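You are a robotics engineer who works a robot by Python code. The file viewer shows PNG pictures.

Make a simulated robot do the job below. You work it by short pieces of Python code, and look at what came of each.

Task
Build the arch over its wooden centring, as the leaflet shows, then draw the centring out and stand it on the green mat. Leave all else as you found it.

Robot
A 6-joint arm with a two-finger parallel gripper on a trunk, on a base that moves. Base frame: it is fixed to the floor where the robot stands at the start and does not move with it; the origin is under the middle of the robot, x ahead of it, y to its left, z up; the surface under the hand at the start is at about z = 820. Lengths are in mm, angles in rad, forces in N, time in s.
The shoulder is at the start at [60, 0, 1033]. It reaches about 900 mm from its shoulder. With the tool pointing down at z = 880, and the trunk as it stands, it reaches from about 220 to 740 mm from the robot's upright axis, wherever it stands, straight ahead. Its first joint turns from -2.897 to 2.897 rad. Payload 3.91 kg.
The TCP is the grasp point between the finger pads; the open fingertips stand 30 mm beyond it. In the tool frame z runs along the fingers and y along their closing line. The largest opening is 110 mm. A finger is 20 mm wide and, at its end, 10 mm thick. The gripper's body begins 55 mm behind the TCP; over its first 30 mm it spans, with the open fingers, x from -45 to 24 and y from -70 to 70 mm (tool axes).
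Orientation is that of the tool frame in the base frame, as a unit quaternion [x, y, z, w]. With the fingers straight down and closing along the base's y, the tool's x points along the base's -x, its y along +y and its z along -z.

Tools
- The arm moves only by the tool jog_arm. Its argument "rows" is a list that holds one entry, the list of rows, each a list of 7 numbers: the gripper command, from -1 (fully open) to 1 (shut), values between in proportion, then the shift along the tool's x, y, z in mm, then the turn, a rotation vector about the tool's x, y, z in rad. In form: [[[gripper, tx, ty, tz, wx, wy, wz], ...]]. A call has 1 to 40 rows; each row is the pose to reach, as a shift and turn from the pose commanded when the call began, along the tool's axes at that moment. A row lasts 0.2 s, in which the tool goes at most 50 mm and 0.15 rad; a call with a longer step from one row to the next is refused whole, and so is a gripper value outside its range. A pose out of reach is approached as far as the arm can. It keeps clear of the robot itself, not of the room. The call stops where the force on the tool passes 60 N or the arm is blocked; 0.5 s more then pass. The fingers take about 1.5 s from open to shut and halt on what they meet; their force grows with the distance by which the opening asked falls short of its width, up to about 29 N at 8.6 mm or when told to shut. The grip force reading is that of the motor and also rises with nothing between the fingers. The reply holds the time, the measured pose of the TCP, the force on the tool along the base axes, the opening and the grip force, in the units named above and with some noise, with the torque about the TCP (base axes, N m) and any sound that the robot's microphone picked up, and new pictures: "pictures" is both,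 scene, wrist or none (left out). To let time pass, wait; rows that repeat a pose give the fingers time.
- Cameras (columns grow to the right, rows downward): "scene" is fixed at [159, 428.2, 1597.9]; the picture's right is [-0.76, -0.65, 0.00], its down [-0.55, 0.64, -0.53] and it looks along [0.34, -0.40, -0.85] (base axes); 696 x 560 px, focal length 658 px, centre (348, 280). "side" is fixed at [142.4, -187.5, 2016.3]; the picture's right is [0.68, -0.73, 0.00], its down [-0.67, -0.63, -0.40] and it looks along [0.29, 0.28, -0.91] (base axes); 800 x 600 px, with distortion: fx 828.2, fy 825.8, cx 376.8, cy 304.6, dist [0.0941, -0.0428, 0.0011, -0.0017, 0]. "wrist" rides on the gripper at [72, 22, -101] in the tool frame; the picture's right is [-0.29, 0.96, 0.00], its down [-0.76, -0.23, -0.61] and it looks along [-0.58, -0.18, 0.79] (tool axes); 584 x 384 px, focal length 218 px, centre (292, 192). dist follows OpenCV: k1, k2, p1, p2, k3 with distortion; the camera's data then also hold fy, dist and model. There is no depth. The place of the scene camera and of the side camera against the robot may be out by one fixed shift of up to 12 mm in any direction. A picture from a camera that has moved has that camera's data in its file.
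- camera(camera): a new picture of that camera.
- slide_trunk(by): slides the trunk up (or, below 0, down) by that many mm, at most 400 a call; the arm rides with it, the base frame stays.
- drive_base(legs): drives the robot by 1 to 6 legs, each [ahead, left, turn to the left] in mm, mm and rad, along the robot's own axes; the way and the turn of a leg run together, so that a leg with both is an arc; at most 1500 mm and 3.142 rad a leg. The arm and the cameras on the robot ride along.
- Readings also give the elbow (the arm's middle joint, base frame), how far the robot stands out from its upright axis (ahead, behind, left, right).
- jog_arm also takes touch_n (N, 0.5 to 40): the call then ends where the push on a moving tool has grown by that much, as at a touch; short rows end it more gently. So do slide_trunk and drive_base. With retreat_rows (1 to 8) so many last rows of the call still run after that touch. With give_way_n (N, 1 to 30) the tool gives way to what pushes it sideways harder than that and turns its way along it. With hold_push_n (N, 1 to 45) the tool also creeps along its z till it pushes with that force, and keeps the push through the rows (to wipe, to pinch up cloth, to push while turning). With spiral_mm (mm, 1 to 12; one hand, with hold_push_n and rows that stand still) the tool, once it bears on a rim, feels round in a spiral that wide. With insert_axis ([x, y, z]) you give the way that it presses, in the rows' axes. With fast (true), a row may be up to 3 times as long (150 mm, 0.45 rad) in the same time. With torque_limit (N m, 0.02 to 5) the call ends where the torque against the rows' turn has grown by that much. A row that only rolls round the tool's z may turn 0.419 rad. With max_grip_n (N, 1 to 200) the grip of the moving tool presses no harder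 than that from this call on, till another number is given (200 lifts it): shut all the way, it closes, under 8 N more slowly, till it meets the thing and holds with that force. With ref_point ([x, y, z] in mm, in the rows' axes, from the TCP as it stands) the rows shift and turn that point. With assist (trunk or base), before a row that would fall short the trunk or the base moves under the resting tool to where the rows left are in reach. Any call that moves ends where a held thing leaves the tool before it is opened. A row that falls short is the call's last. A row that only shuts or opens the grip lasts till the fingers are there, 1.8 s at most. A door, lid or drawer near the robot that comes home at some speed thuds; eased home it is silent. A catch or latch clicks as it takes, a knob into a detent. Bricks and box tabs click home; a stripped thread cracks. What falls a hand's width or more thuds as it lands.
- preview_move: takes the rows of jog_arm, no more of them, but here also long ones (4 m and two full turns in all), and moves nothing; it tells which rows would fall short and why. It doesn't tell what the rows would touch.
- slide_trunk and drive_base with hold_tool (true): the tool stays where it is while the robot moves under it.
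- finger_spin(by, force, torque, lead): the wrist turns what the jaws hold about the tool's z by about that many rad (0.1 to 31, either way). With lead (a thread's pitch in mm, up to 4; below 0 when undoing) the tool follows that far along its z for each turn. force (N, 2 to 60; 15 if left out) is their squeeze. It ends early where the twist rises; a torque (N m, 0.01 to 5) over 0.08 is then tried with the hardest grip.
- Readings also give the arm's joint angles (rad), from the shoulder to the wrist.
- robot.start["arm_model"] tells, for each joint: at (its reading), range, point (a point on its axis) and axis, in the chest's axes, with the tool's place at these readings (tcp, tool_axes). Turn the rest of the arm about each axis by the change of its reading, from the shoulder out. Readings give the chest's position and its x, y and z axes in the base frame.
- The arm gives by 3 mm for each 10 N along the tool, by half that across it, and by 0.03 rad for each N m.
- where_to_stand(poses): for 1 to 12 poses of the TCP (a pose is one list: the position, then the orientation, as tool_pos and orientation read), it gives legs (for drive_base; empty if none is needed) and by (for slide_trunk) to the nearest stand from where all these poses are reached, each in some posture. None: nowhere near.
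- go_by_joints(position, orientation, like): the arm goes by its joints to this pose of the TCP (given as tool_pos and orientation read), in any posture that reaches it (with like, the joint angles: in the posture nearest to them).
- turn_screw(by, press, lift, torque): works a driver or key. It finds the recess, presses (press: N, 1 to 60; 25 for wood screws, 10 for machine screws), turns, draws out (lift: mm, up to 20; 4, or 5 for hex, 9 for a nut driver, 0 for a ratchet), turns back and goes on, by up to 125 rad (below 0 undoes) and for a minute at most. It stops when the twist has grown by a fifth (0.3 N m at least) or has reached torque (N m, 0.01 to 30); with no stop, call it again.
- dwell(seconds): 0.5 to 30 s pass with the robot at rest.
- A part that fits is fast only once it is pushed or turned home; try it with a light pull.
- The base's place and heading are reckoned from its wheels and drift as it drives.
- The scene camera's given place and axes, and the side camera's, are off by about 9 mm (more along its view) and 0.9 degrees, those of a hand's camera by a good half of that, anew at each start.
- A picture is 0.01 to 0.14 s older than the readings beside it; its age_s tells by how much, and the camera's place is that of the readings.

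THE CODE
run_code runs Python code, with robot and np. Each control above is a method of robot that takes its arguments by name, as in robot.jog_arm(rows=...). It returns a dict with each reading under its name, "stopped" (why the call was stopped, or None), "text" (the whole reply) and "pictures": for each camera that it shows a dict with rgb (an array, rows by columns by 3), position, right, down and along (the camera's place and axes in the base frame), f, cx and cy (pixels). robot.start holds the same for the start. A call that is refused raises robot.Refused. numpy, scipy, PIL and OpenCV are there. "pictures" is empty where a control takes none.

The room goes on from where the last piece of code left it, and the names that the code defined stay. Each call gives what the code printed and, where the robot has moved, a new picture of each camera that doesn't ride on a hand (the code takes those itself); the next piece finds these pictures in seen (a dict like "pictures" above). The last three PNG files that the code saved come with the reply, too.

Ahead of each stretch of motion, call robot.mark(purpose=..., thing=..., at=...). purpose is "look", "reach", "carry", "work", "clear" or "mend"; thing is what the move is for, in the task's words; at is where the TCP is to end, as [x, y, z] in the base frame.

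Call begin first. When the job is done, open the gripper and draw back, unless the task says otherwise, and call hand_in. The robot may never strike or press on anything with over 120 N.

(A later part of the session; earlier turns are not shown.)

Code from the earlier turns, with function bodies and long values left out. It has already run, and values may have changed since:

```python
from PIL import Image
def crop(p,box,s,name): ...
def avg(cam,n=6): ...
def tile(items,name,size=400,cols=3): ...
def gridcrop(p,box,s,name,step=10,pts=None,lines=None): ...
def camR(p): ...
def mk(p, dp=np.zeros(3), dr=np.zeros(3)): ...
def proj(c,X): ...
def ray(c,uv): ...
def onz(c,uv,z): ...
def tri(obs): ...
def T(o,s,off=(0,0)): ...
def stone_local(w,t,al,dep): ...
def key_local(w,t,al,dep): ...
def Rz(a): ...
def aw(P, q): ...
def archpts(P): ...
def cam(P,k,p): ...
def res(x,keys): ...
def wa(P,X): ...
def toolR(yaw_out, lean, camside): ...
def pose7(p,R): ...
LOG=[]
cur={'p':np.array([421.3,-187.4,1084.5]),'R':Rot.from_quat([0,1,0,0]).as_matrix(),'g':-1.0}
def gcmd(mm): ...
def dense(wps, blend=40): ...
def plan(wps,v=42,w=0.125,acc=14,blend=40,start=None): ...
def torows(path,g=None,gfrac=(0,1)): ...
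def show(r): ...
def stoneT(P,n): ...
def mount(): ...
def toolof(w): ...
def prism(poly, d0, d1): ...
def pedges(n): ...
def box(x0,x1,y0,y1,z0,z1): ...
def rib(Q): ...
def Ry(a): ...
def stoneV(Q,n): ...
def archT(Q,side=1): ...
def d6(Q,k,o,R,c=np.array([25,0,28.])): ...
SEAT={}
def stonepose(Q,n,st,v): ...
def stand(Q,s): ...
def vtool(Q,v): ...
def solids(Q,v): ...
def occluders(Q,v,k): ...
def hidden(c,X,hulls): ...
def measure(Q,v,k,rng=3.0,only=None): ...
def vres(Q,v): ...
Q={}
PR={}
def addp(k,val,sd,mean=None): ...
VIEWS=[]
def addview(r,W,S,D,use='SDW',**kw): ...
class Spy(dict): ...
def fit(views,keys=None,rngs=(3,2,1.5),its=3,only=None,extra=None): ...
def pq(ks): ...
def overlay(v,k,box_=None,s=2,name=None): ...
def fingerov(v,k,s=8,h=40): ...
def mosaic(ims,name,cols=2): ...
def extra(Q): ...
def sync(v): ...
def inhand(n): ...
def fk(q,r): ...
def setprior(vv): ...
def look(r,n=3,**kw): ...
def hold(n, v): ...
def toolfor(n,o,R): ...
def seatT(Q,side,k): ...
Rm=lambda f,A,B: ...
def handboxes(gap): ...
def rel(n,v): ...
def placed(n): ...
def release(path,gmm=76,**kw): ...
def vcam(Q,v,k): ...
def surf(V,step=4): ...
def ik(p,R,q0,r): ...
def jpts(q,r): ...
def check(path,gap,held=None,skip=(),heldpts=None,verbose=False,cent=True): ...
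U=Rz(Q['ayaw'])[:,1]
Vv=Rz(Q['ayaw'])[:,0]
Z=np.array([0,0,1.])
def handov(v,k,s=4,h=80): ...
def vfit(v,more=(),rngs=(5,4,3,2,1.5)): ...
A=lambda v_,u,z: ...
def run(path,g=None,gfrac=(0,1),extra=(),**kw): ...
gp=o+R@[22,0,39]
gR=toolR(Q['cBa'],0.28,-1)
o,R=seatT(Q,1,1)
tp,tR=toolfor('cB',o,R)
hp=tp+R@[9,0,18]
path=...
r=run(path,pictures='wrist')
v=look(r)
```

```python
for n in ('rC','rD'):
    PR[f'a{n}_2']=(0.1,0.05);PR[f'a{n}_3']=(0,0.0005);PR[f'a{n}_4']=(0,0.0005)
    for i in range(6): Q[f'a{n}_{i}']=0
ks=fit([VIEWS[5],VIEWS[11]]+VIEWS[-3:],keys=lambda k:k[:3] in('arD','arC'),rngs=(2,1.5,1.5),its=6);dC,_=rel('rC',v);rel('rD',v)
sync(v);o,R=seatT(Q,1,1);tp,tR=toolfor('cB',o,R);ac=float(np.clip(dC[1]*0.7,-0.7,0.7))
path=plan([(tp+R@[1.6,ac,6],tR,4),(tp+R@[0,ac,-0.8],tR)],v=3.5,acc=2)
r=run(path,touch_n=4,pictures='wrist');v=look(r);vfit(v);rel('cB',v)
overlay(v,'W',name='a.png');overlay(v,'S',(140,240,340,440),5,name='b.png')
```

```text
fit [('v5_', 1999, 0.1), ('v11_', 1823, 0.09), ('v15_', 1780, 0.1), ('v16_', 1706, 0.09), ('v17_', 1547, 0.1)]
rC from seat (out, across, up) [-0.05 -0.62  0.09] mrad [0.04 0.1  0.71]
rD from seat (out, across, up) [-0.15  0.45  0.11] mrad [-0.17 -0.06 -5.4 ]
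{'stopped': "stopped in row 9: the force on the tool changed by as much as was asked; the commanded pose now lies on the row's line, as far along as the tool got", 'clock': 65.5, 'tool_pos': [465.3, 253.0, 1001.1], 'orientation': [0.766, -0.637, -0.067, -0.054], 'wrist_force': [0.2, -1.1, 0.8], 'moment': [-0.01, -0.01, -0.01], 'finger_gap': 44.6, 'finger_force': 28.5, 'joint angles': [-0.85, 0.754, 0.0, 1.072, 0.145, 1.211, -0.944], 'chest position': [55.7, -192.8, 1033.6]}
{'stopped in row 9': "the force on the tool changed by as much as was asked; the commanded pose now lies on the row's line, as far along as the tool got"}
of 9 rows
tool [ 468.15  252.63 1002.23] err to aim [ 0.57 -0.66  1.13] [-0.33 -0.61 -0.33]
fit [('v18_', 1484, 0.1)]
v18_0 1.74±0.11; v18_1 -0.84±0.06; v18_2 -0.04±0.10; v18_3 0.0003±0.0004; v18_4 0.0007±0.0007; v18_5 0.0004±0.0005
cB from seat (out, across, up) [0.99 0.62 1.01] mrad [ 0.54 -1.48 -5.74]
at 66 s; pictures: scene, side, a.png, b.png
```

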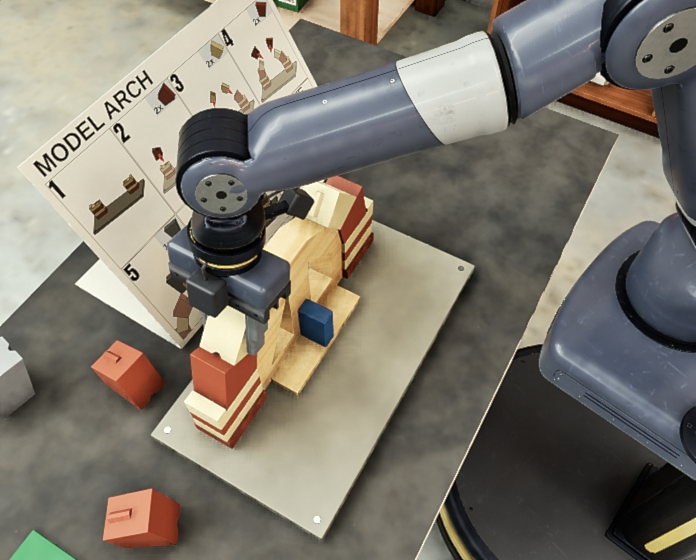

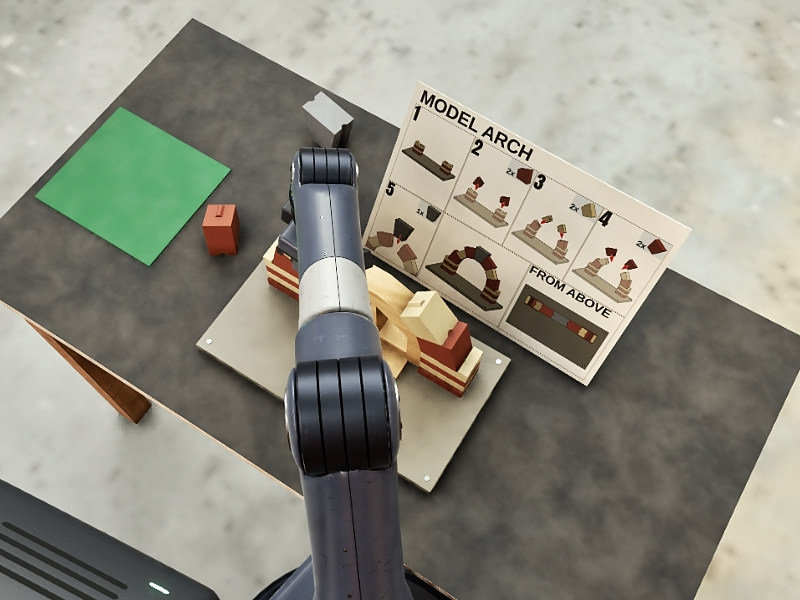

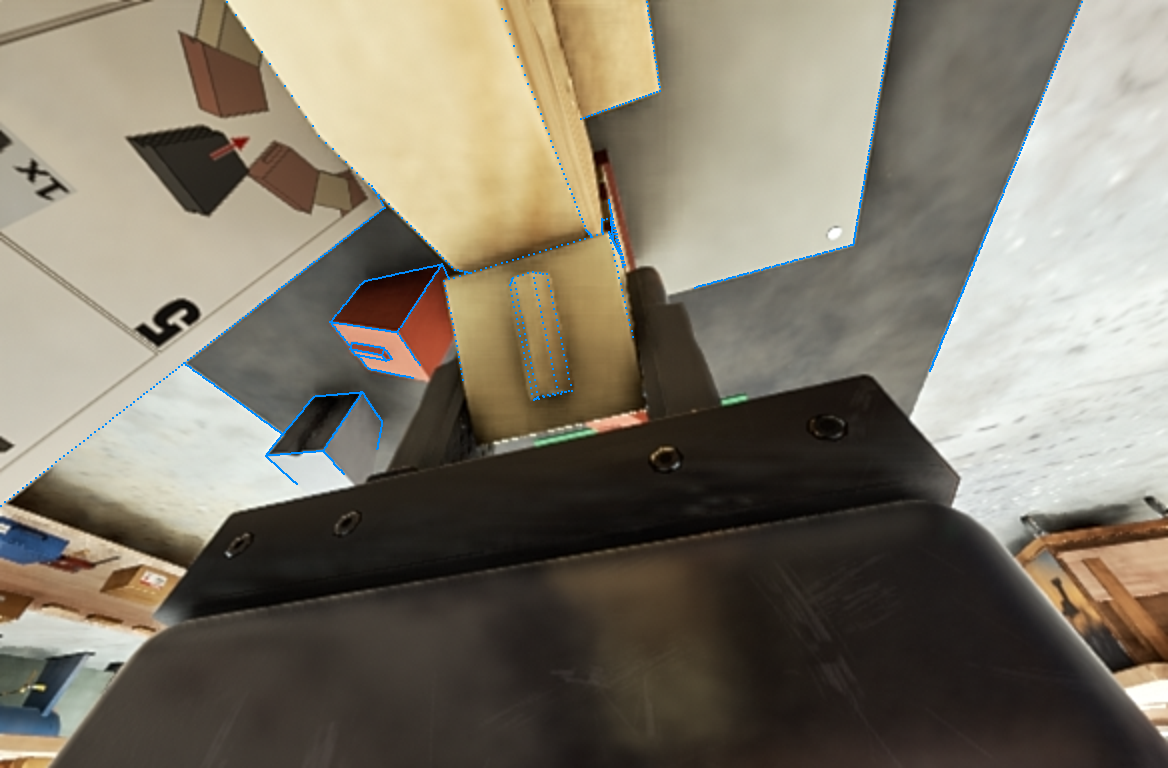

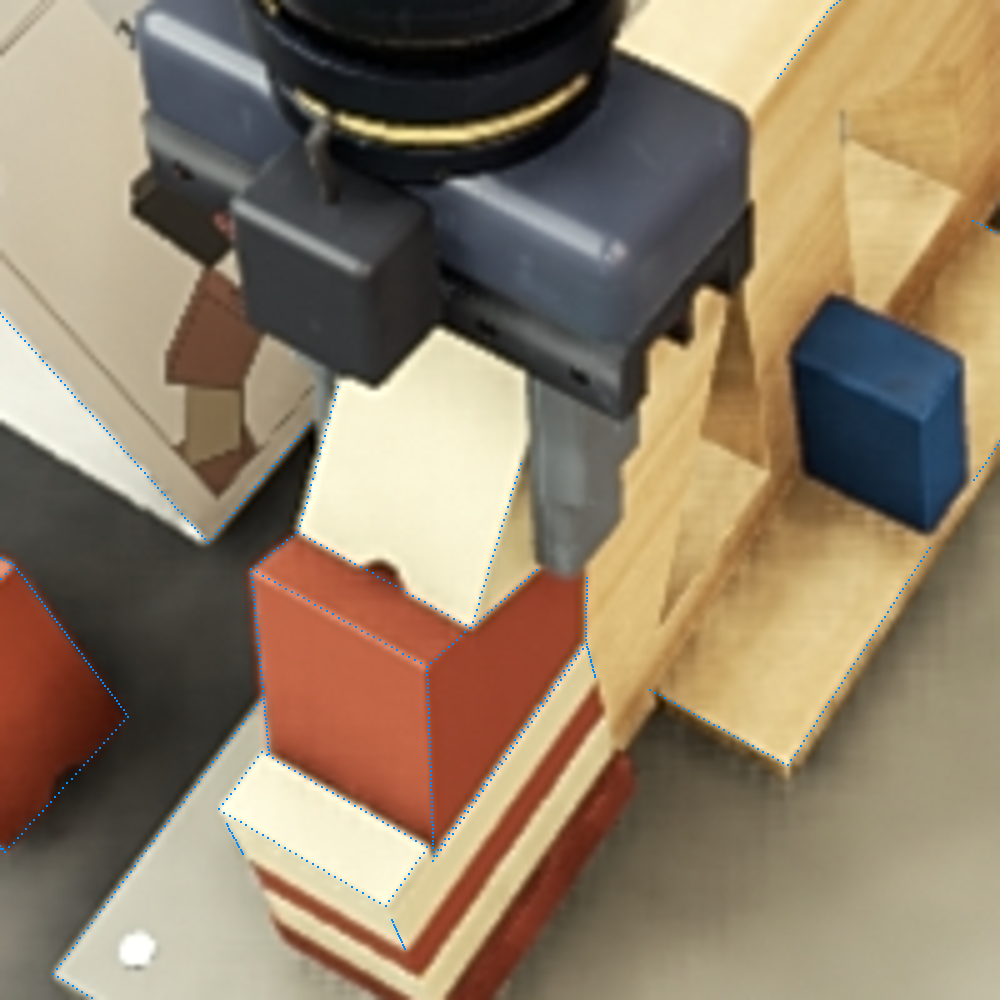

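```python
sync(v);placed('cB')
o,R=stoneT(Q,'rA');gp=o+R@[27,0,39];gR=toolR(Q['rAa'],0.08,1)
ep=cur['p']+[8,18,108]
path=plan([(cur['p']+Z*70,cur['R'],20),(ep,Rm(0.15,cur['R'],gR))],v=40,acc=14)
check(path,76)
robot.mark(purpose='clear',thing='cream stone on the left side',at=[float(a) for a in ep])
r=release(path,pictures='none')
robot.mark(purpose='reach',thing='upper red stone for the left side',at=[float(a) for a in gp])
r=robot.drive_base(legs=[[-69,440,0]],hold_tool=True);print(r['text']);LOG.append(r)
STAND=2;addp('st2x',Q['st1x'],8);addp('st2y',Q['st1y'],8);addp('st2a',Q['st1a'],0.02)
v=look(r);vfit(v,['st2','acB'],rngs=(8,6,4,3,2,1.5));rel('cB',v);sync(v)
overlay(v,'W',name='a.png');overlay(v,'S',(140,240,340,440),5,name='b.png');overlay(v,'D',(230,200,400,370),6,name='c.png')
```

```text
rows 7 {'fingers': (15.0, 'cB', 0.0), 'body': (33.8, 'cB', 0.0), 'cam': (67.1, 'cent', 0.0), 'fore': (141.8, 'cB', 0.0), 'upper': (154.0, 'table', 0.0)} ikerr 0.0000 
 qmin [-0.87  0.71  0.    0.77  0.1   1.22 -0.95] qmax [-0.85  0.75  0.    1.07  0.15  1.51 -0.63] max dq/row [0.01 0.02 0.   0.08 0.01 0.08 0.11]
every row is in reach
{'stopped': None, 'clock': 67.9, 'tool_pos': [474.5, 267.5, 1109.0], 'orientation': [-0.684, 0.725, 0.059, 0.055], 'wrist_force': [-0.3, 0.3, -0.3], 'moment': [0.01, 0.02, -0.02], 'finger_gap': 75.6, 'finger_force': 0.1, 'joint angles': [-0.869, 0.737, 0.0, 0.775, 0.105, 1.506, -0.641], 'chest position': [55.6, -192.7, 1033.6]}
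clock: 76.3
tool_pos: [474.1, 264.8, 1109.0]
orientation: [-0.685, 0.724, 0.059, 0.055]
wrist_force: [-0.2, 0.0, 0.3]
moment: [-0.01, 0.0, 0.0]
finger_gap: 75.6
finger_force: 0.0
joint angles: [-0.342, 0.363, 0.0, 1.333, 0.155, 1.391, -1.192]
elbow: [165.4, 120.7, 1384.7]
the trunk leant on something, up to 15 N
trunk travel left (down, up): [-473.0, 117.0]
robot x, y, heading: [6.8, 83.6, 0.004]
stands out: [524.0, 296.0, 296.0, 296.0]
chest position: [9.9, 85.2, 1032.2]
chest axes: [[1.0, 0.0061, -0.0003], [-0.0061, 1.0, -0.0008], [0.0003, 0.0008, 1.0]]
stops so far: 1
stopped in leg 1: the robot was blocked (no touch is felt); the commanded pose is now the measured one
tool [ 475.76  265.75 1109.37] err to aim [-0.52 -2.91 -0.66] [ 2.35 -2.22 10.13]
fit [('v19_', 1705, 0.1)]
acB_0 -0.79±0.16; acB_1 0.38±0.11; acB_2 0.55±0.27; acB_3 0.0019±0.0030; acB_4 -0.0099±0.0033; acB_5 -0.0001±0.0033; st2x 1.98±0.81; st2y -2.55±1.17; st2a -0.0026±0.0021; v19_0 0.46±0.59; v19_1 -1.78±0.60; v19_2 0.54±0.20; v19_3 0.0022±0.0006; v19_4 -0.0009±0.0008; v19_5 -0.0002±0.0019
cB from seat (out, across, up) [-0.52  0.44  0.53] mrad [ 1.91 -9.85 -0.07]
at 76 s; pictures: scene, side, a.png, b.png, c.png
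```

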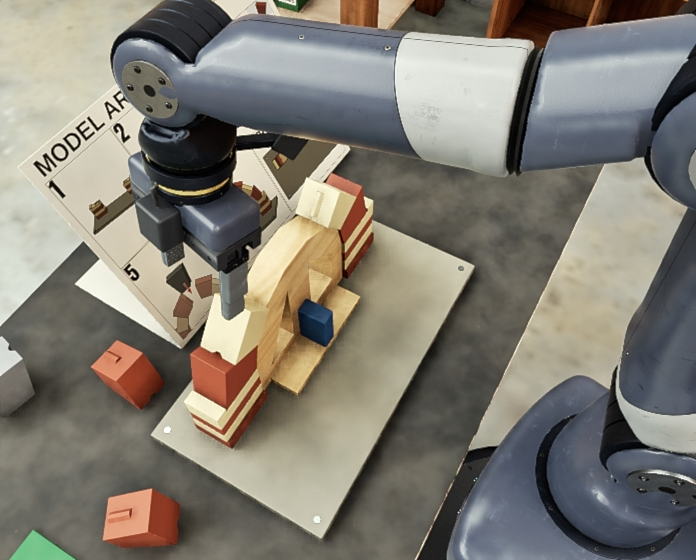

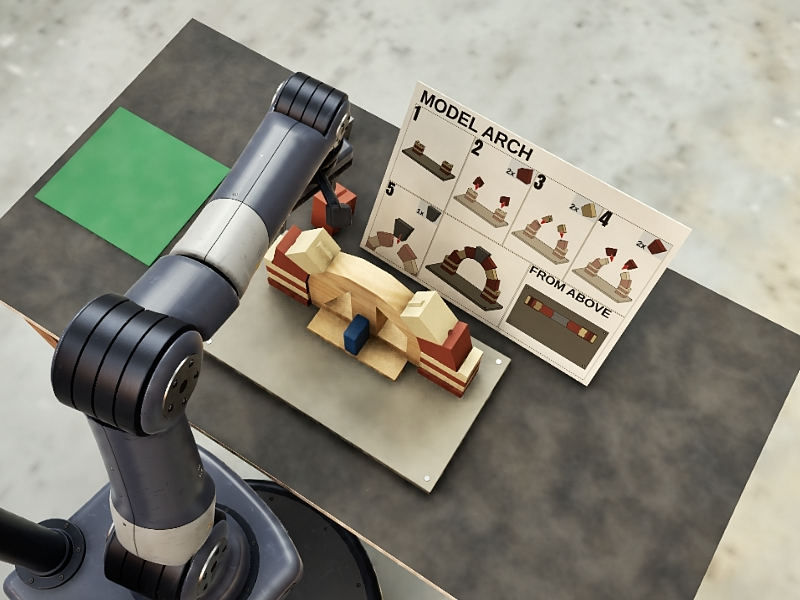

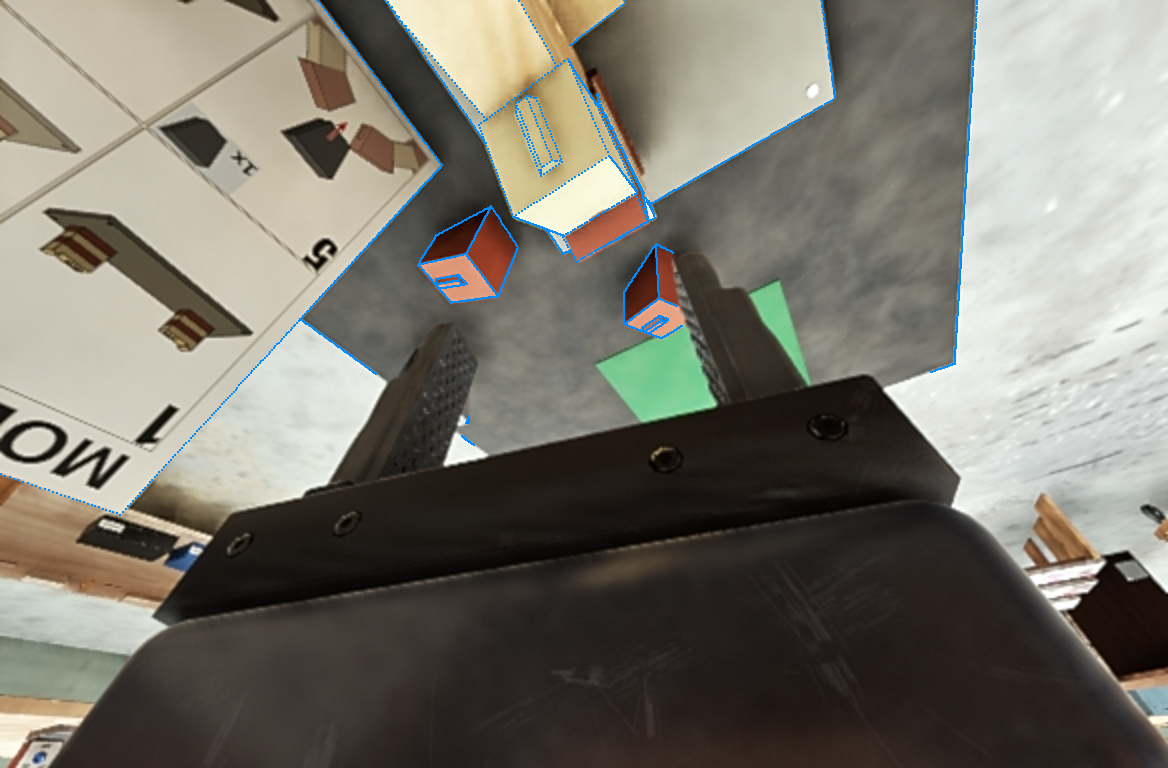

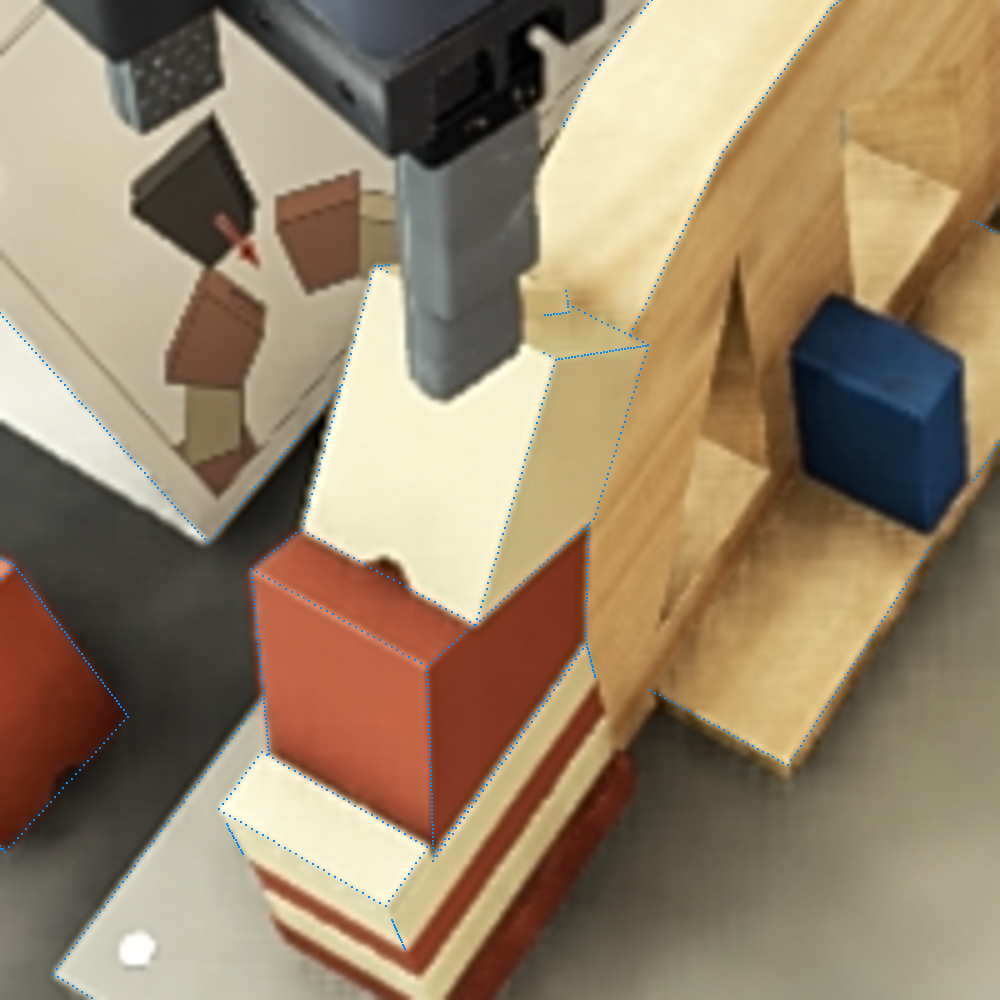

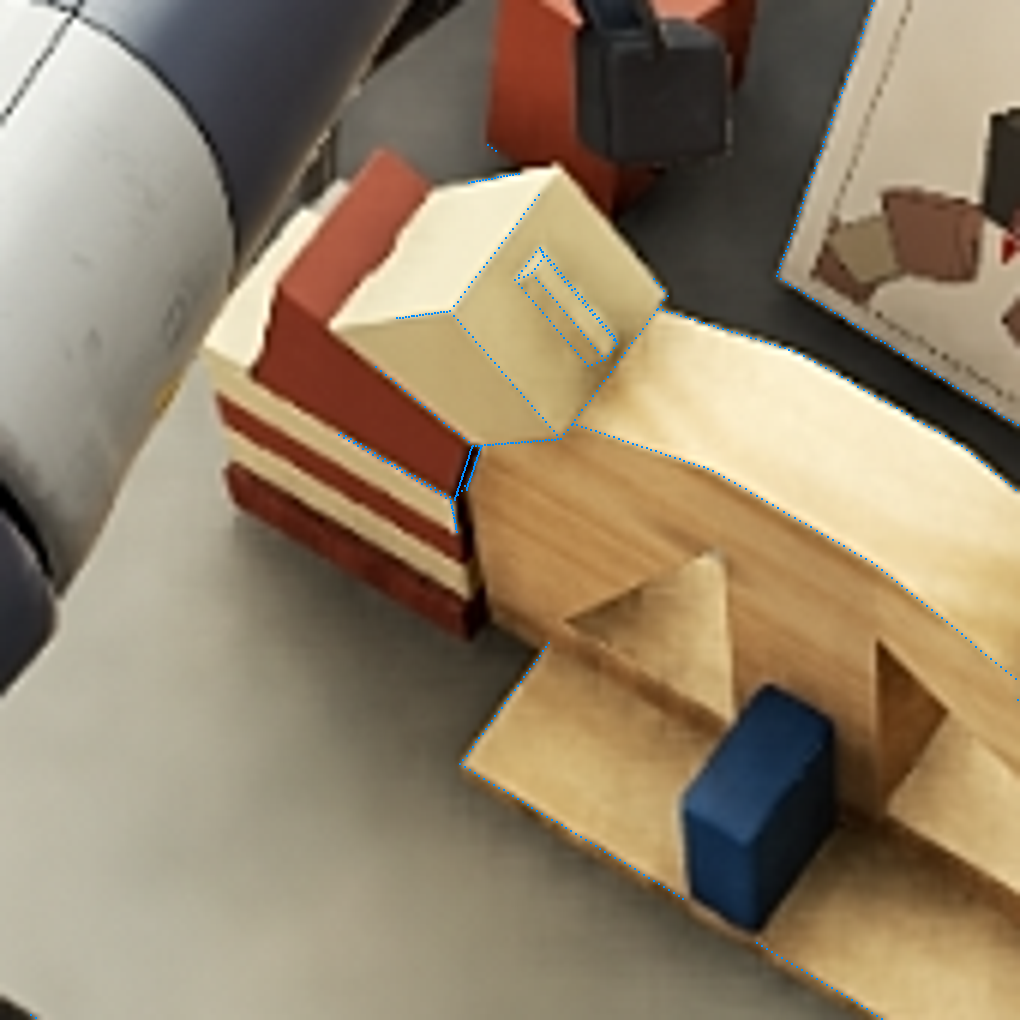

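```python
cS=vcam(Q,v,'S');cD=vcam(Q,v,'D');Rs,ts=stand(Q,2);rb=Rs@np.array(r['chest position'])+ts;print('robot in arch frame',wa(Q,rb),'table edge v',Q['tv0'],'heading',0.0061+Q['st2a'])
for z in (740,780,820,860):
    print(z,'scene',[ (onz(cS,uv,z)-rb)[:2] for uv in [(447,555),(470,490),(510,425),(555,385),(585,375)]],'side',[(onz(cD,uv,z)-rb)[:2] for uv in [(302,565),(250,495),(200,447),(4,588)]])
    print('   start', [onz(cS,uv,z)[:2] for uv in [(495,500),(500,520),(555,560),(615,335),(640,345)]],[onz(cD,uv,z)[:2] for uv in [(200,478),(150,520),(105,565)]])
# has anything on the table moved?
d=np.abs(v['D']['rgb'].astype(int)-VIEWS[15]['D']['rgb']).sum(2);Image.fromarray(np.clip(d*3,0,255).astype(np.uint8)).save('c.png')
gridcrop(v['S'],(380,340,696,560),4,'a.png',step=20);gridcrop(VIEWS[10]['W'],(0,100,240,300),5,'b.png',step=20)
```

```text
robot in arch frame [-479.68   12.34  119.06] table edge v -269.2533099488943 heading 0.003499346136196989
740 scene [array([153.2 , 153.32]), array([176.24,  70.01]), array([184.16, -37.57]), array([ 167.51, -128.55]), array([ 142.76, -169.56])] side [array([154.91, -85.56]), array([172.19,  45.13]), array([170.06, 156.76]), array([-155.14,  207.39])]
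   start [array([156.73, 142.46]), array([138.32, 159.17]), array([ 61.19, 155.6 ]), array([ 152.81, -172.8 ]), array([ 116.98, -181.47])] [array([150.02, 202.99]), array([ 57.95, 210.44]), array([-27.25, 208.88])]
780 scene [array([153.02, 162.49]), array([174.98,  83.05]), array([182.53, -19.52]), array([ 166.66, -106.25]), array([ 143.06, -145.35])] side [array([153.94, -91.4 ]), array([170.68,  35.21]), array([168.61, 143.36]), array([-146.44,  192.41])]
   start [array([156.94, 155.99]), array([139.39, 171.91]), array([ 65.85, 168.51]), array([ 153.2, -144.6]), array([ 119.04, -152.86])] [array([149.58, 190.72]), array([ 60.38, 197.94]), array([-22.17, 196.43])]
820 scene [array([152.83, 171.66]), array([173.72,  96.1 ]), array([180.9 ,  -1.46]), array([165.8 , -83.96]), array([ 143.35, -121.15])] side [array([152.96, -97.24]), array([169.16,  25.29]), array([167.16, 129.95]), array([-137.74,  177.42])]
   start [array([157.15, 169.51]), array([140.45, 184.66]), array([ 70.51, 181.42]), array([ 153.6, -116.4]), array([ 121.1 , -124.26])] [array([149.13, 178.45]), array([ 62.81, 185.44]), array([-17.08, 183.98])]
860 scene [array([152.64, 180.83]), array([172.46, 109.15]), array([179.27,  16.6 ]), array([164.95, -61.67]), array([143.65, -96.95])] side [array([ 151.99, -103.08]), array([167.65,  15.37]), array([165.71, 116.55]), array([-129.04,  162.44])]
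   start [array([157.36, 183.03]), array([141.52, 197.4 ]), array([ 75.17, 194.33]), array([153.99, -88.2 ]), array([123.16, -95.65])] [array([148.69, 166.18]), array([ 65.24, 172.94]), array([-11.99, 171.52])]
at 76 s; pictures: c.png, a.png, b.png
```

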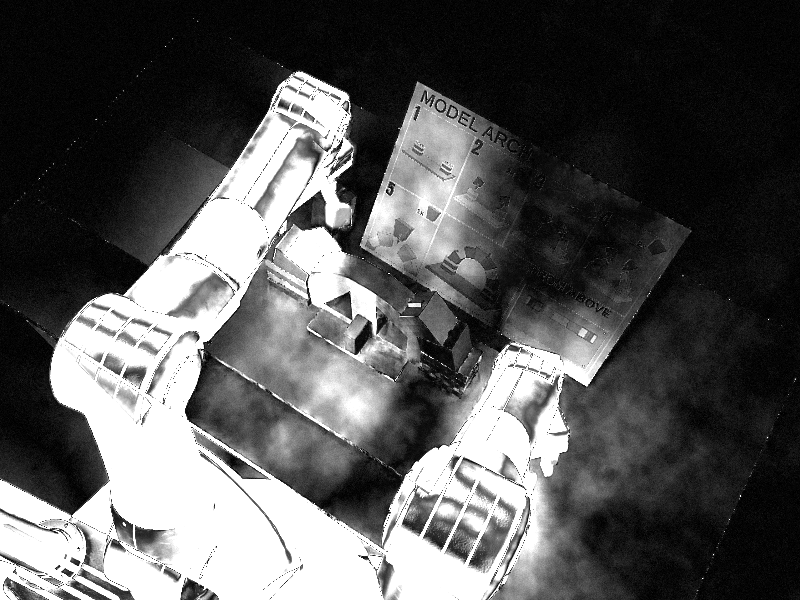

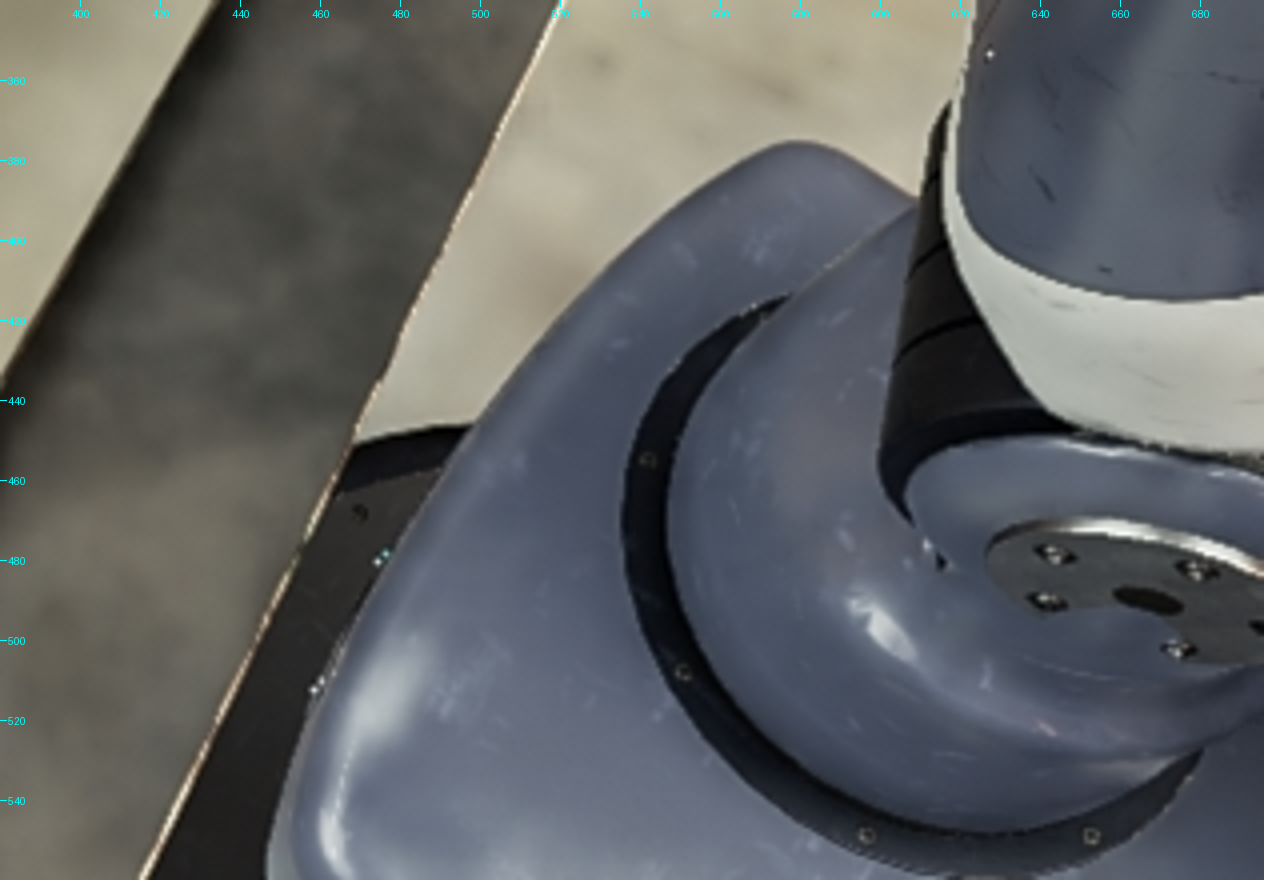

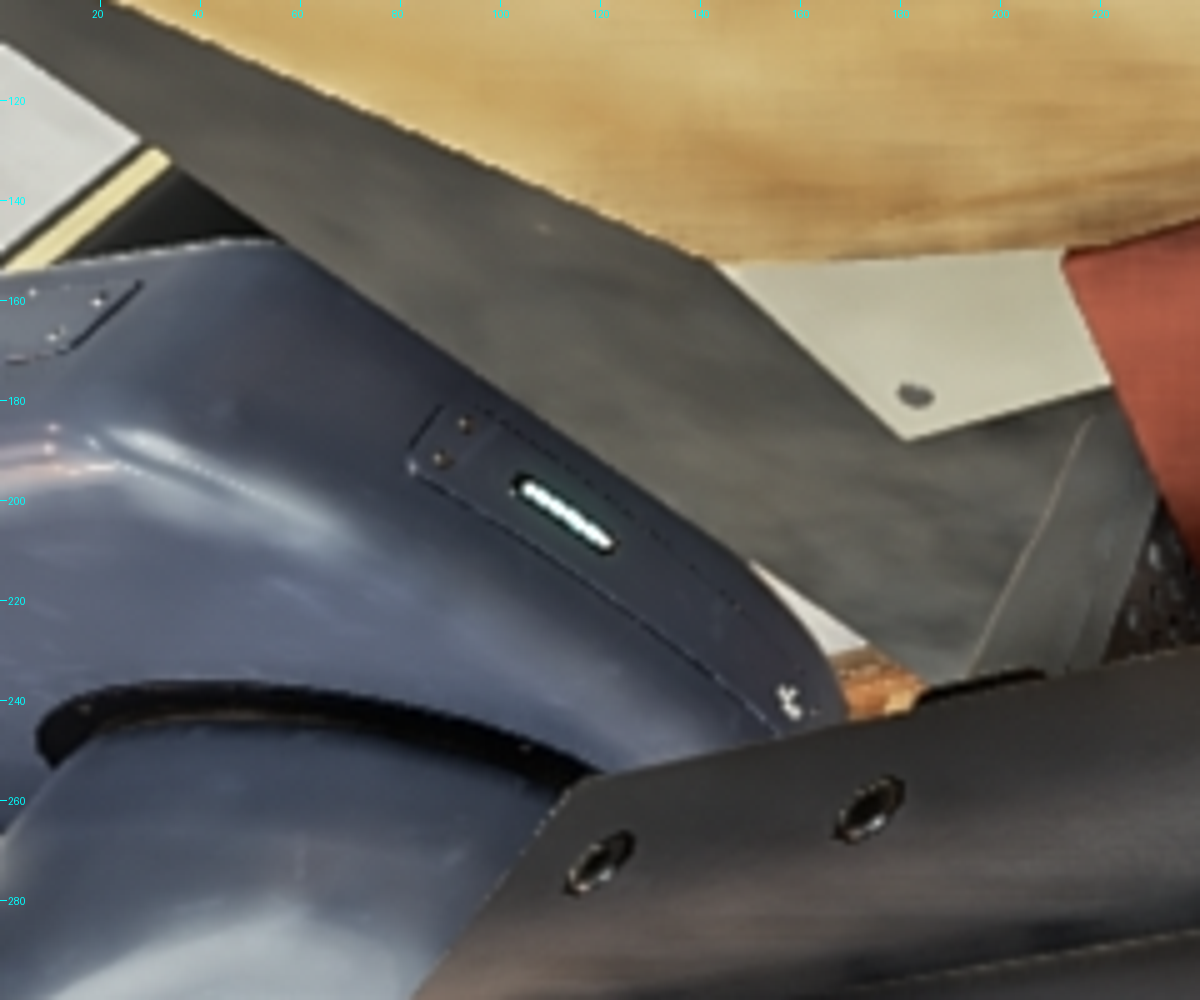

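```python
robot.mark(purpose='mend',thing='trunk clear of the table edge',at=[float(a) for a in cur['p']])
r=robot.drive_base(legs=[[-5,0,0.179],[3,180,0]],hold_tool=True);print(r['text']);LOG.append(r)
STAND=3;addp('st3x',Q['st2x'],8);addp('st3y',Q['st2y'],8);addp('st3a',Q['st2a'],0.02)
v=look(r);vfit(v,['st3'],rngs=(8,6,4,3,2,1.5));sync(v)
Rs,ts=stand(Q,3);print('robot',wa(Q,Rs@np.array(r['chest position'])+ts),np.arctan2(r['chest axes'][0][1],r['chest axes'][0][0])+Q['st3a']-Q['ayaw'])
overlay(v,'W',name='a.png')
```

```text
clock: 82.3
tool_pos: [473.6, 263.6, 1108.8]
orientation: [-0.686, 0.723, 0.058, 0.054]
wrist_force: [0.0, 0.0, 1.1]
moment: [-0.02, 0.01, 0.02]
finger_gap: 75.6
finger_force: 0.0
joint angles: [0.276, 0.396, 0.0, 1.29, 0.161, 1.471, -1.625]
elbow: [143.3, 262.0, 1381.4]
trunk travel left (down, up): [-473.0, 117.0]
robot x, y, heading: [-28.5, 260.4, 0.19]
stands out: [552.0, 296.0, 296.0, 296.0]
chest position: [-26.9, 260.6, 1032.9]
chest axes: [[0.9827, 0.1852, -0.0006], [-0.1852, 0.9827, -0.0002], [0.0006, 0.0003, 1.0]]
stops so far: 1
tool [ 476.59  260.9  1108.72] err to aim [ 0.45 -0.78 -0.5 ] [-2.44 -0.63  2.65]
fit [('v20_', 1561, 0.1)]
st3x 1.87±0.80; st3y -2.31±1.15; st3a -0.0021±0.0020; v20_0 0.90±0.59; v20_1 1.23±0.60; v20_2 -1.36±0.19; v20_3 0.0011±0.0006; v20_4 -0.0007±0.0006; v20_5 0.0013±0.0019
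robot [-483.76  191.78  119.76] 0.0016659987569860313
at 82 s; pictures: scene, side, a.png
```

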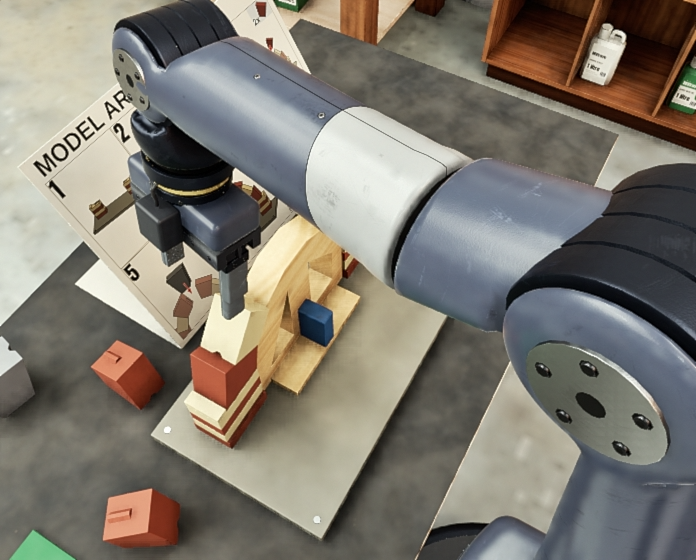

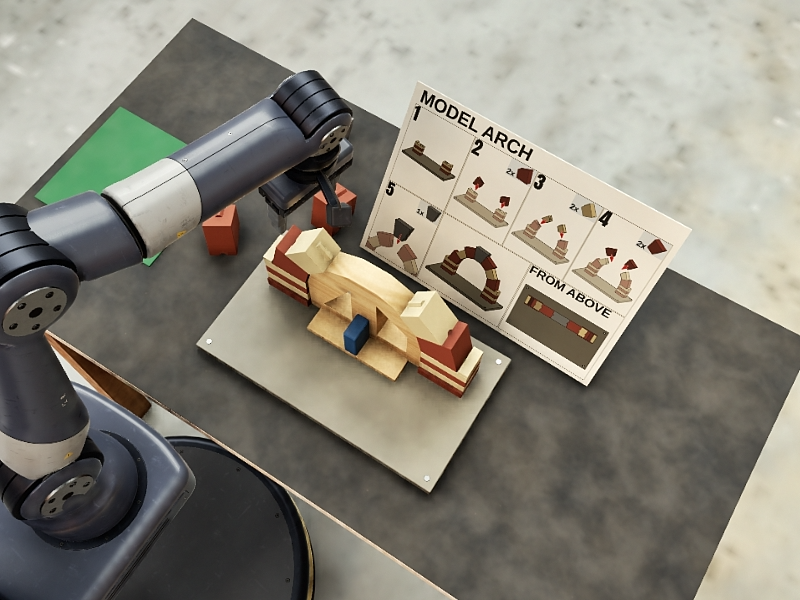

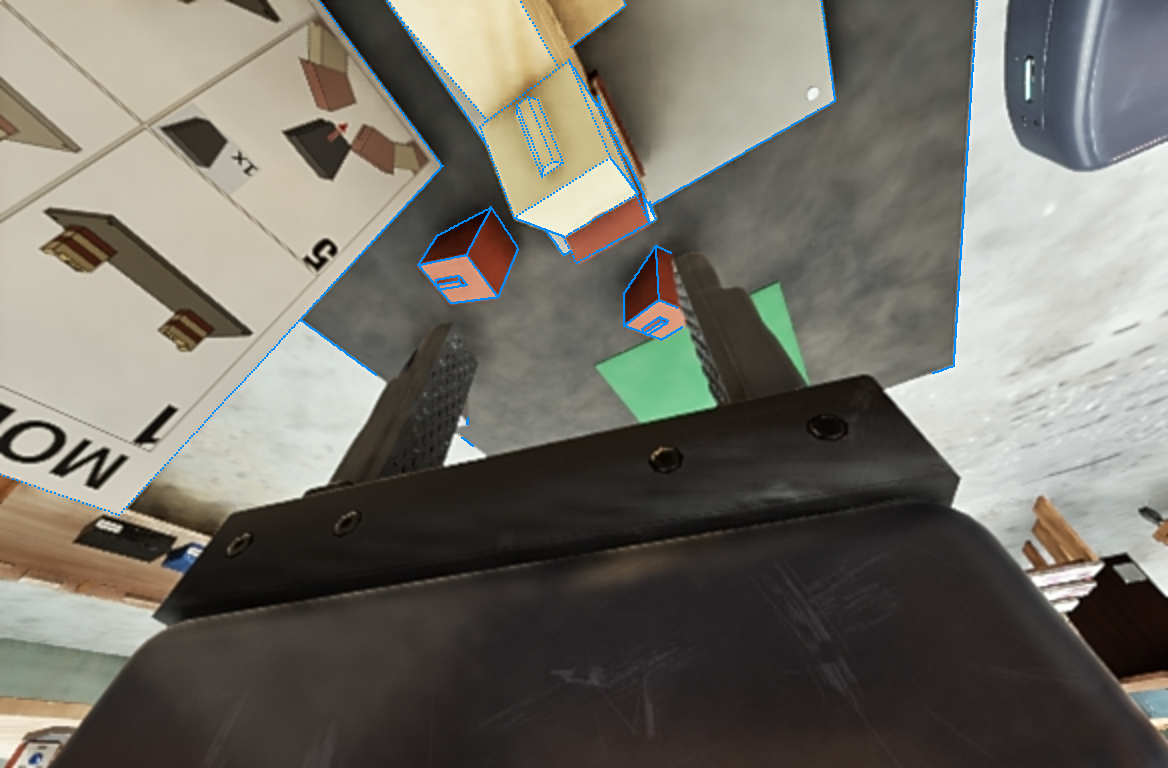

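```python
def fakehold(n,gp,gR):
    o,Rs=stoneT(Q,n);return gR.T@(o-gp),gR.T@Rs
def seatpose(n,side,k,gp,gR):
    oh,Rh=fakehold(n,gp,gR);o,R=seatT(Q,side,k);Rt=R@Rh.T;return o-Rt@oh,Rt
o,R=stoneT(Q,'rA')
for lean in (0.0,0.1,0.2):
    gp=o+R@[27,0,40];gR=toolR(Q['rAa'],lean,1);hp=gp+Z*75+U*5
    path=plan([(hp+Z*90+U*15,gR,40),(hp,gR),(gp,gR)],v=45,w=0.14);print('lean',lean);check(path,76)
    tp,tR=seatpose('rA',1,2,gp,gR);print(wa(Q,tp));check(plan([(tp+Z*40,tR),(tp,tR)]),76)
o,R=stoneT(Q,'K')
for lean in (-0.1,-0.2):
    gp=o+[0,0,52];gR=toolR(Q['Ka'],lean,-1);hp=gp-gR[:,2]*70
    print('K',lean);check(plan([(hp+Z*50-Vv*40,gR,40),(hp,gR),(gp,gR)]),76)
```

```text
lean 0.0

rows 18 {'fingers': (10.0, 'table', 17.5), 'body': (13.0, 'leaf', 17.5), 'cam': (27.2, 'rC', 17.5), 'fore': (78.3, 'cB', 17.5), 'upper': (153.3, 'table', 0.0)} ikerr 0.0000 
 qmin [ 0.03  0.41  0.    0.99  0.    1.05 -1.62] qmax [0.28 0.99 0.   1.28 0.16 1.47 0.06] max dq/row [0.03 0.06 0.   0.05 0.02 0.1  0.16]
every row is in reach
[  0.    47.97 124.31]

rows 28 {'fingers': (18.1, 'cB', 27.5), 'body': (37.6, 'cent', 27.5), 'cam': (122.6, 'cent', 27.5), 'fore': (98.5, 'cA', 27.5), 'upper': (153.3, 'table', 0.0)} ikerr 0.0000 
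 qmin [ 0.28  0.41  0.    0.99  0.15  1.48 -1.62] qmax [0.63 0.75 0.   1.27 0.71 1.98 0.91] max dq/row [0.02 0.03 0.   0.03 0.04 0.05 0.11]
every row is in reach
lean 0.1

rows 18 {'fingers': (9.2, 'table', 17.5), 'body': (17.6, 'leaf', 17.5), 'cam': (18.4, 'lip1', 17.5), 'fore': (72.2, 'cB', 17.5), 'upper': (153.3, 'table', 0.0)} ikerr 0.0000 
 qmin [ 0.03  0.41  0.    1.09 -0.01  0.9  -1.62] qmax [0.28 0.95 0.   1.28 0.16 1.47 0.06] max dq/row [0.03 0.06 0.   0.05 0.02 0.1  0.16]
every row is in reach
[  0.    47.97 124.31]

rows 28 {'fingers': (17.7, 'cB', 27.5), 'body': (45.1, 'cent', 27.5), 'cam': (126.1, 'cent', 27.5), 'fore': (112.4, 'cA', 27.5), 'upper': (153.3, 'table', 0.0)} ikerr 0.0000 
 qmin [ 0.28  0.41  0.    1.03  0.15  1.48 -1.62] qmax [0.61 0.71 0.   1.27 0.64 1.92 0.93] max dq/row [0.02 0.02 0.   0.03 0.03 0.04 0.11]
every row is in reach
lean 0.2

rows 18 {'fingers': (8.6, 'table', 17.5), 'body': (22.7, 'leaf', 17.5), 'cam': (5.3, 'lip1', 17.5), 'fore': (64.1, 'cB', 17.5), 'upper': (153.3, 'table', 0.0)} ikerr 0.0000 
 qmin [ 0.03  0.41  0.    1.18 -0.01  0.74 -1.62] qmax [0.28 0.91 0.   1.29 0.16 1.47 0.07] max dq/row [0.03 0.06 0.   0.05 0.03 0.1  0.17]
every row is in reach
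[  0.    47.97 124.31]

rows 28 {'fingers': (17.5, 'cB', 27.5), 'body': (52.5, 'cent', 27.5), 'cam': (128.1, 'cB', 27.5), 'fore': (126.2, 'cA', 27.5), 'upper': (153.3, 'table', 0.0)} ikerr 0.0000 
 qmin [ 0.28  0.41  0.    1.07  0.15  1.48 -1.62] qmax [0.58 0.67 0.   1.27 0.57 1.85 0.95] max dq/row [0.02 0.02 0.   0.03 0.03 0.04 0.11]
every row is in reach
K -0.1

rows 13 {'fingers': (14.2, 'K', 10.0), 'body': (29.1, 'K', 12.5), 'cam': (51.6, 'leaf', 10.0), 'fore': (96.3, 'rC', 12.5), 'upper': (106.5, 'cB', 12.5)} ikerr 0.0000 
 qmin [-0.05  0.41  0.    0.22  0.1   1.41 -1.62] qmax [ 0.28  1.4   0.    1.27  0.16  1.58 -1.3 ] max dq/row [0.06 0.16 0.   0.22 0.01 0.07 0.05]
every row is in reach
K -0.2

rows 13 {'fingers': (13.6, 'K', 9.5), 'body': (25.9, 'K', 12.5), 'cam': (34.5, 'leaf', 9.5), 'fore': (79.1, 'leaf', 10.5), 'upper': (106.4, 'cB', 12.5)} ikerr 0.0000 
 qmin [-0.03  0.41  0.    0.3   0.16  1.4  -1.62] qmax [ 0.28  1.37  0.    1.27  0.2   1.51 -1.35] max dq/row [0.05 0.14 0.   0.2  0.01 0.05 0.04]
every row is in reach
at 82 s; pictures: scene, side
```

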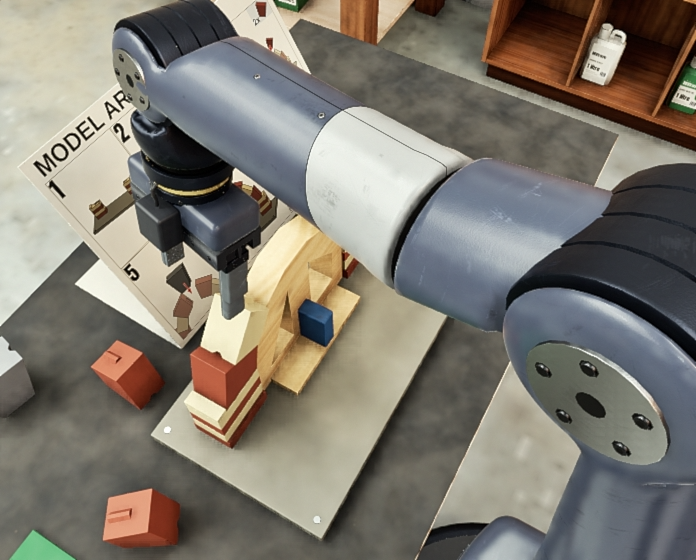

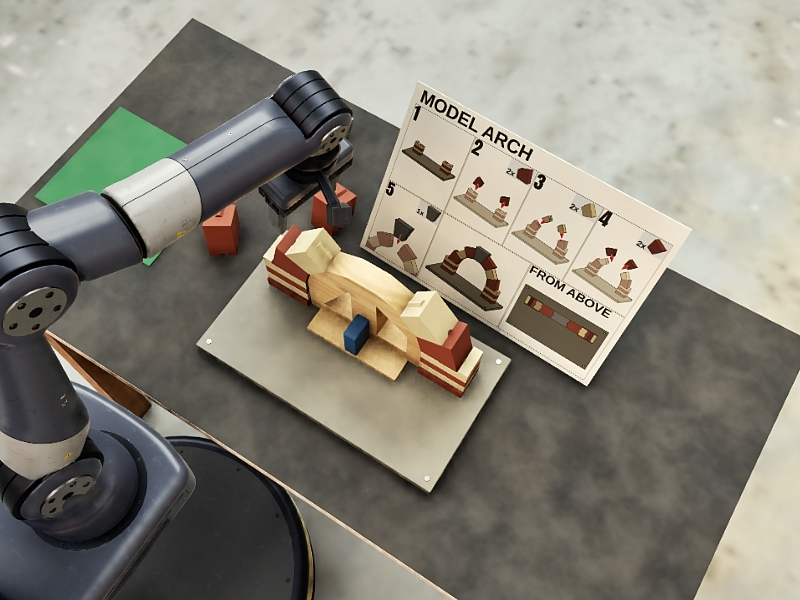

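```python
o,R=stoneT(Q,'rA');gp=o+R@[28,0,40];gR=toolR(Q['rAa'],0.12,1);hp=gp+Z*76+U*3
path=plan([(hp+Z*115+U*12,gR,50),(hp,gR)],v=45,w=0.14);check(path,76,verbose=['fingers','cam'])
robot.mark(purpose='reach',thing='upper red stone for the left side',at=[float(a) for a in gp])
```

```text
fingers (55.3, 'cB', 0.5) cam (168.1, 'cB', 0.5) fingers (55.2, 'cB', 1.5) cam (164.1, 'cB', 1.5) fingers (56.7, 'cB', 2.5) cam (157.8, 'cB', 2.5) fingers (59.4, 'cB', 3.5) cam (149.8, 'cB', 3.5) fingers (63.6, 'cB', 4.5) cam (141.6, 'cB', 4.5) fingers (68.9, 'cB', 5.5) cam (133.7, 'cB', 5.5) fingers (75.2, 'cB', 6.5) cam (127.3, 'cB', 6.5) fingers (82.2, 'cB', 7.5) cam (122.7, 'cB', 7.5) fingers (89.1, 'cB', 8.5) cam (121.7, 'cB', 8.5) fingers (91.7, 'leaf', 9.5) cam (123.7, 'cB', 9.5) fingers (87.2, 'leaf', 10.5) cam (127.9, 'cB', 10.5) fingers (79.6, 'leaf', 11.5) cam (129.9, 'cB', 11.5) fingers (54.4, 'leaf', 12.5) cam (99.6, 'rC', 12.5) fingers (38.4, 'leaf', 13.5) cam (67.8, 'rC', 13.5) fingers (27.7, 'rA', 14.5) cam (50.3, 'rC', 14.5) fingers (22.7, 'rA', 15.5) cam (45.1, 'rC', 15.5) 
rows 16 {'fingers': (22.7, 'rA', 15.5), 'body': (56.5, 'leaf', 15.5), 'cam': (45.1, 'rC', 15.5), 'fore': (119.3, 'cB', 15.5), 'upper': (153.3, 'table', 0.0)} ikerr 0.0000 
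 qmin [ 0.04  0.41  0.    1.08 -0.01  1.02 -1.62] qmax [0.28 0.82 0.   1.28 0.16 1.47 0.05] max dq/row [0.03 0.06 0.   0.04 0.02 0.09 0.17]
every row is in reach
at 82 s; pictures: scene, side
```

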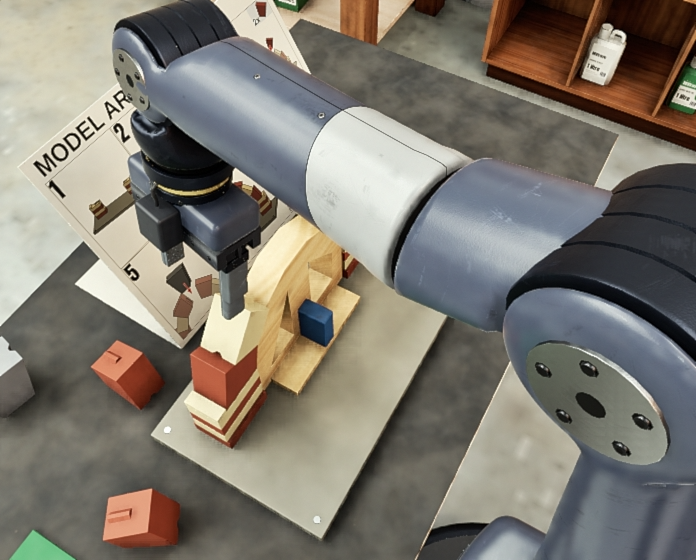

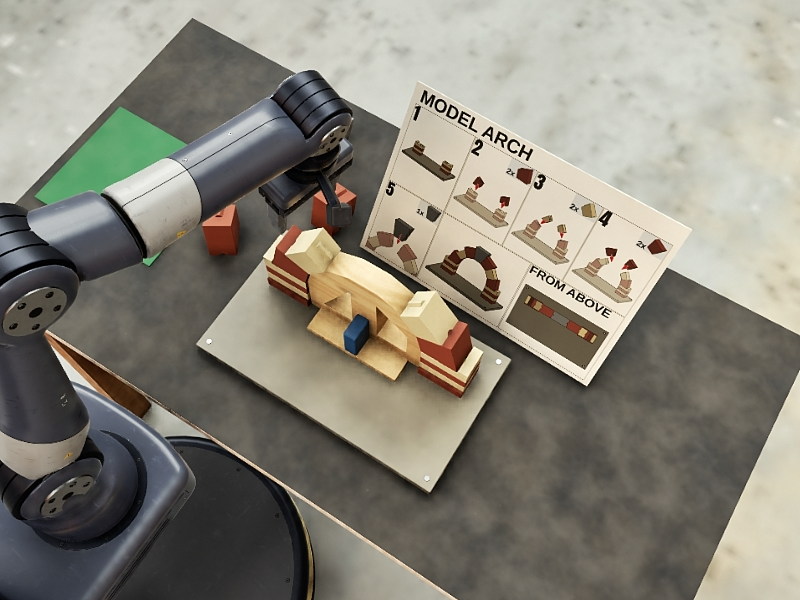

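```python
r=run(path,pictures='wrist');v=look(r);vfit(v,rngs=(7,5,3,2,1.5));print(vtool(Q,v)[0]-cur['p'])
ks=fit(VIEWS[-2:],keys=lambda k:k[0]=='v' or k[:3]=='st3' or k[:2]=='rA',rngs=(2,1.5,),its=6);pq([k for k in ks if k[0]!='v']);sync(v)
o,R=stoneT(Q,'rA');gp=o+R@[28,0,40];gR=toolR(Q['rAa'],0.12,1);check(plan([(gp,gR)],v=26,acc=11),76)
overlay(v,'W',name='a.png')
```

```text
{'stopped': None, 'clock': 86.5, 'tool_pos': [586.2, 350.2, 933.2], 'orientation': [-0.051, 0.997, 0.002, 0.061], 'wrist_force': [0.7, -0.4, -0.4], 'moment': [0.02, -0.02, 0.04], 'finger_gap': 75.6, 'finger_force': 0.0, 'joint angles': [0.044, 0.806, 0.0, 1.196, -0.007, 1.018, 0.044], 'chest position': [-26.6, 260.7, 1032.9]}
{'stops so far': 1}
tool [588.75 346.24 934.36] err to aim [-0.94  0.2   0.64] [-0.6  -0.21  3.74]
fit [('v21_', 1174, 0.11)]
v21_0 0.28±0.13; v21_1 2.64±0.13; v21_2 0.59±0.23; v21_3 0.0027±0.0013; v21_4 -0.0016±0.0012; v21_5 0.0024±0.0006
[-1.21  2.47  0.23]
fit [('v20_', 1561, 0.1), ('v21_', 1175, 0.11)]
rAx 618.13±0.10; rAy 345.72±0.11; rAa -3.0448±0.0024; st3x 1.76±0.61; st3y -1.21±0.88; st3a -0.0020±0.0014

rows 6 {'fingers': (9.0, 'table', 5.5), 'body': (19.3, 'leaf', 5.5), 'cam': (15.3, 'lip1', 5.5), 'fore': (70.4, 'cB', 5.5), 'upper': (153.3, 'table', 0.0)} ikerr 0.0000 
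 qmin [ 0.05  0.82  0.    1.19 -0.01  0.86  0.03] qmax [ 0.06  0.94  0.    1.22 -0.    1.02  0.04] max dq/row [0.   0.04 0.   0.01 0.   0.05 0.  ]
every row is in reach
at 87 s; pictures: scene, side, a.png
```

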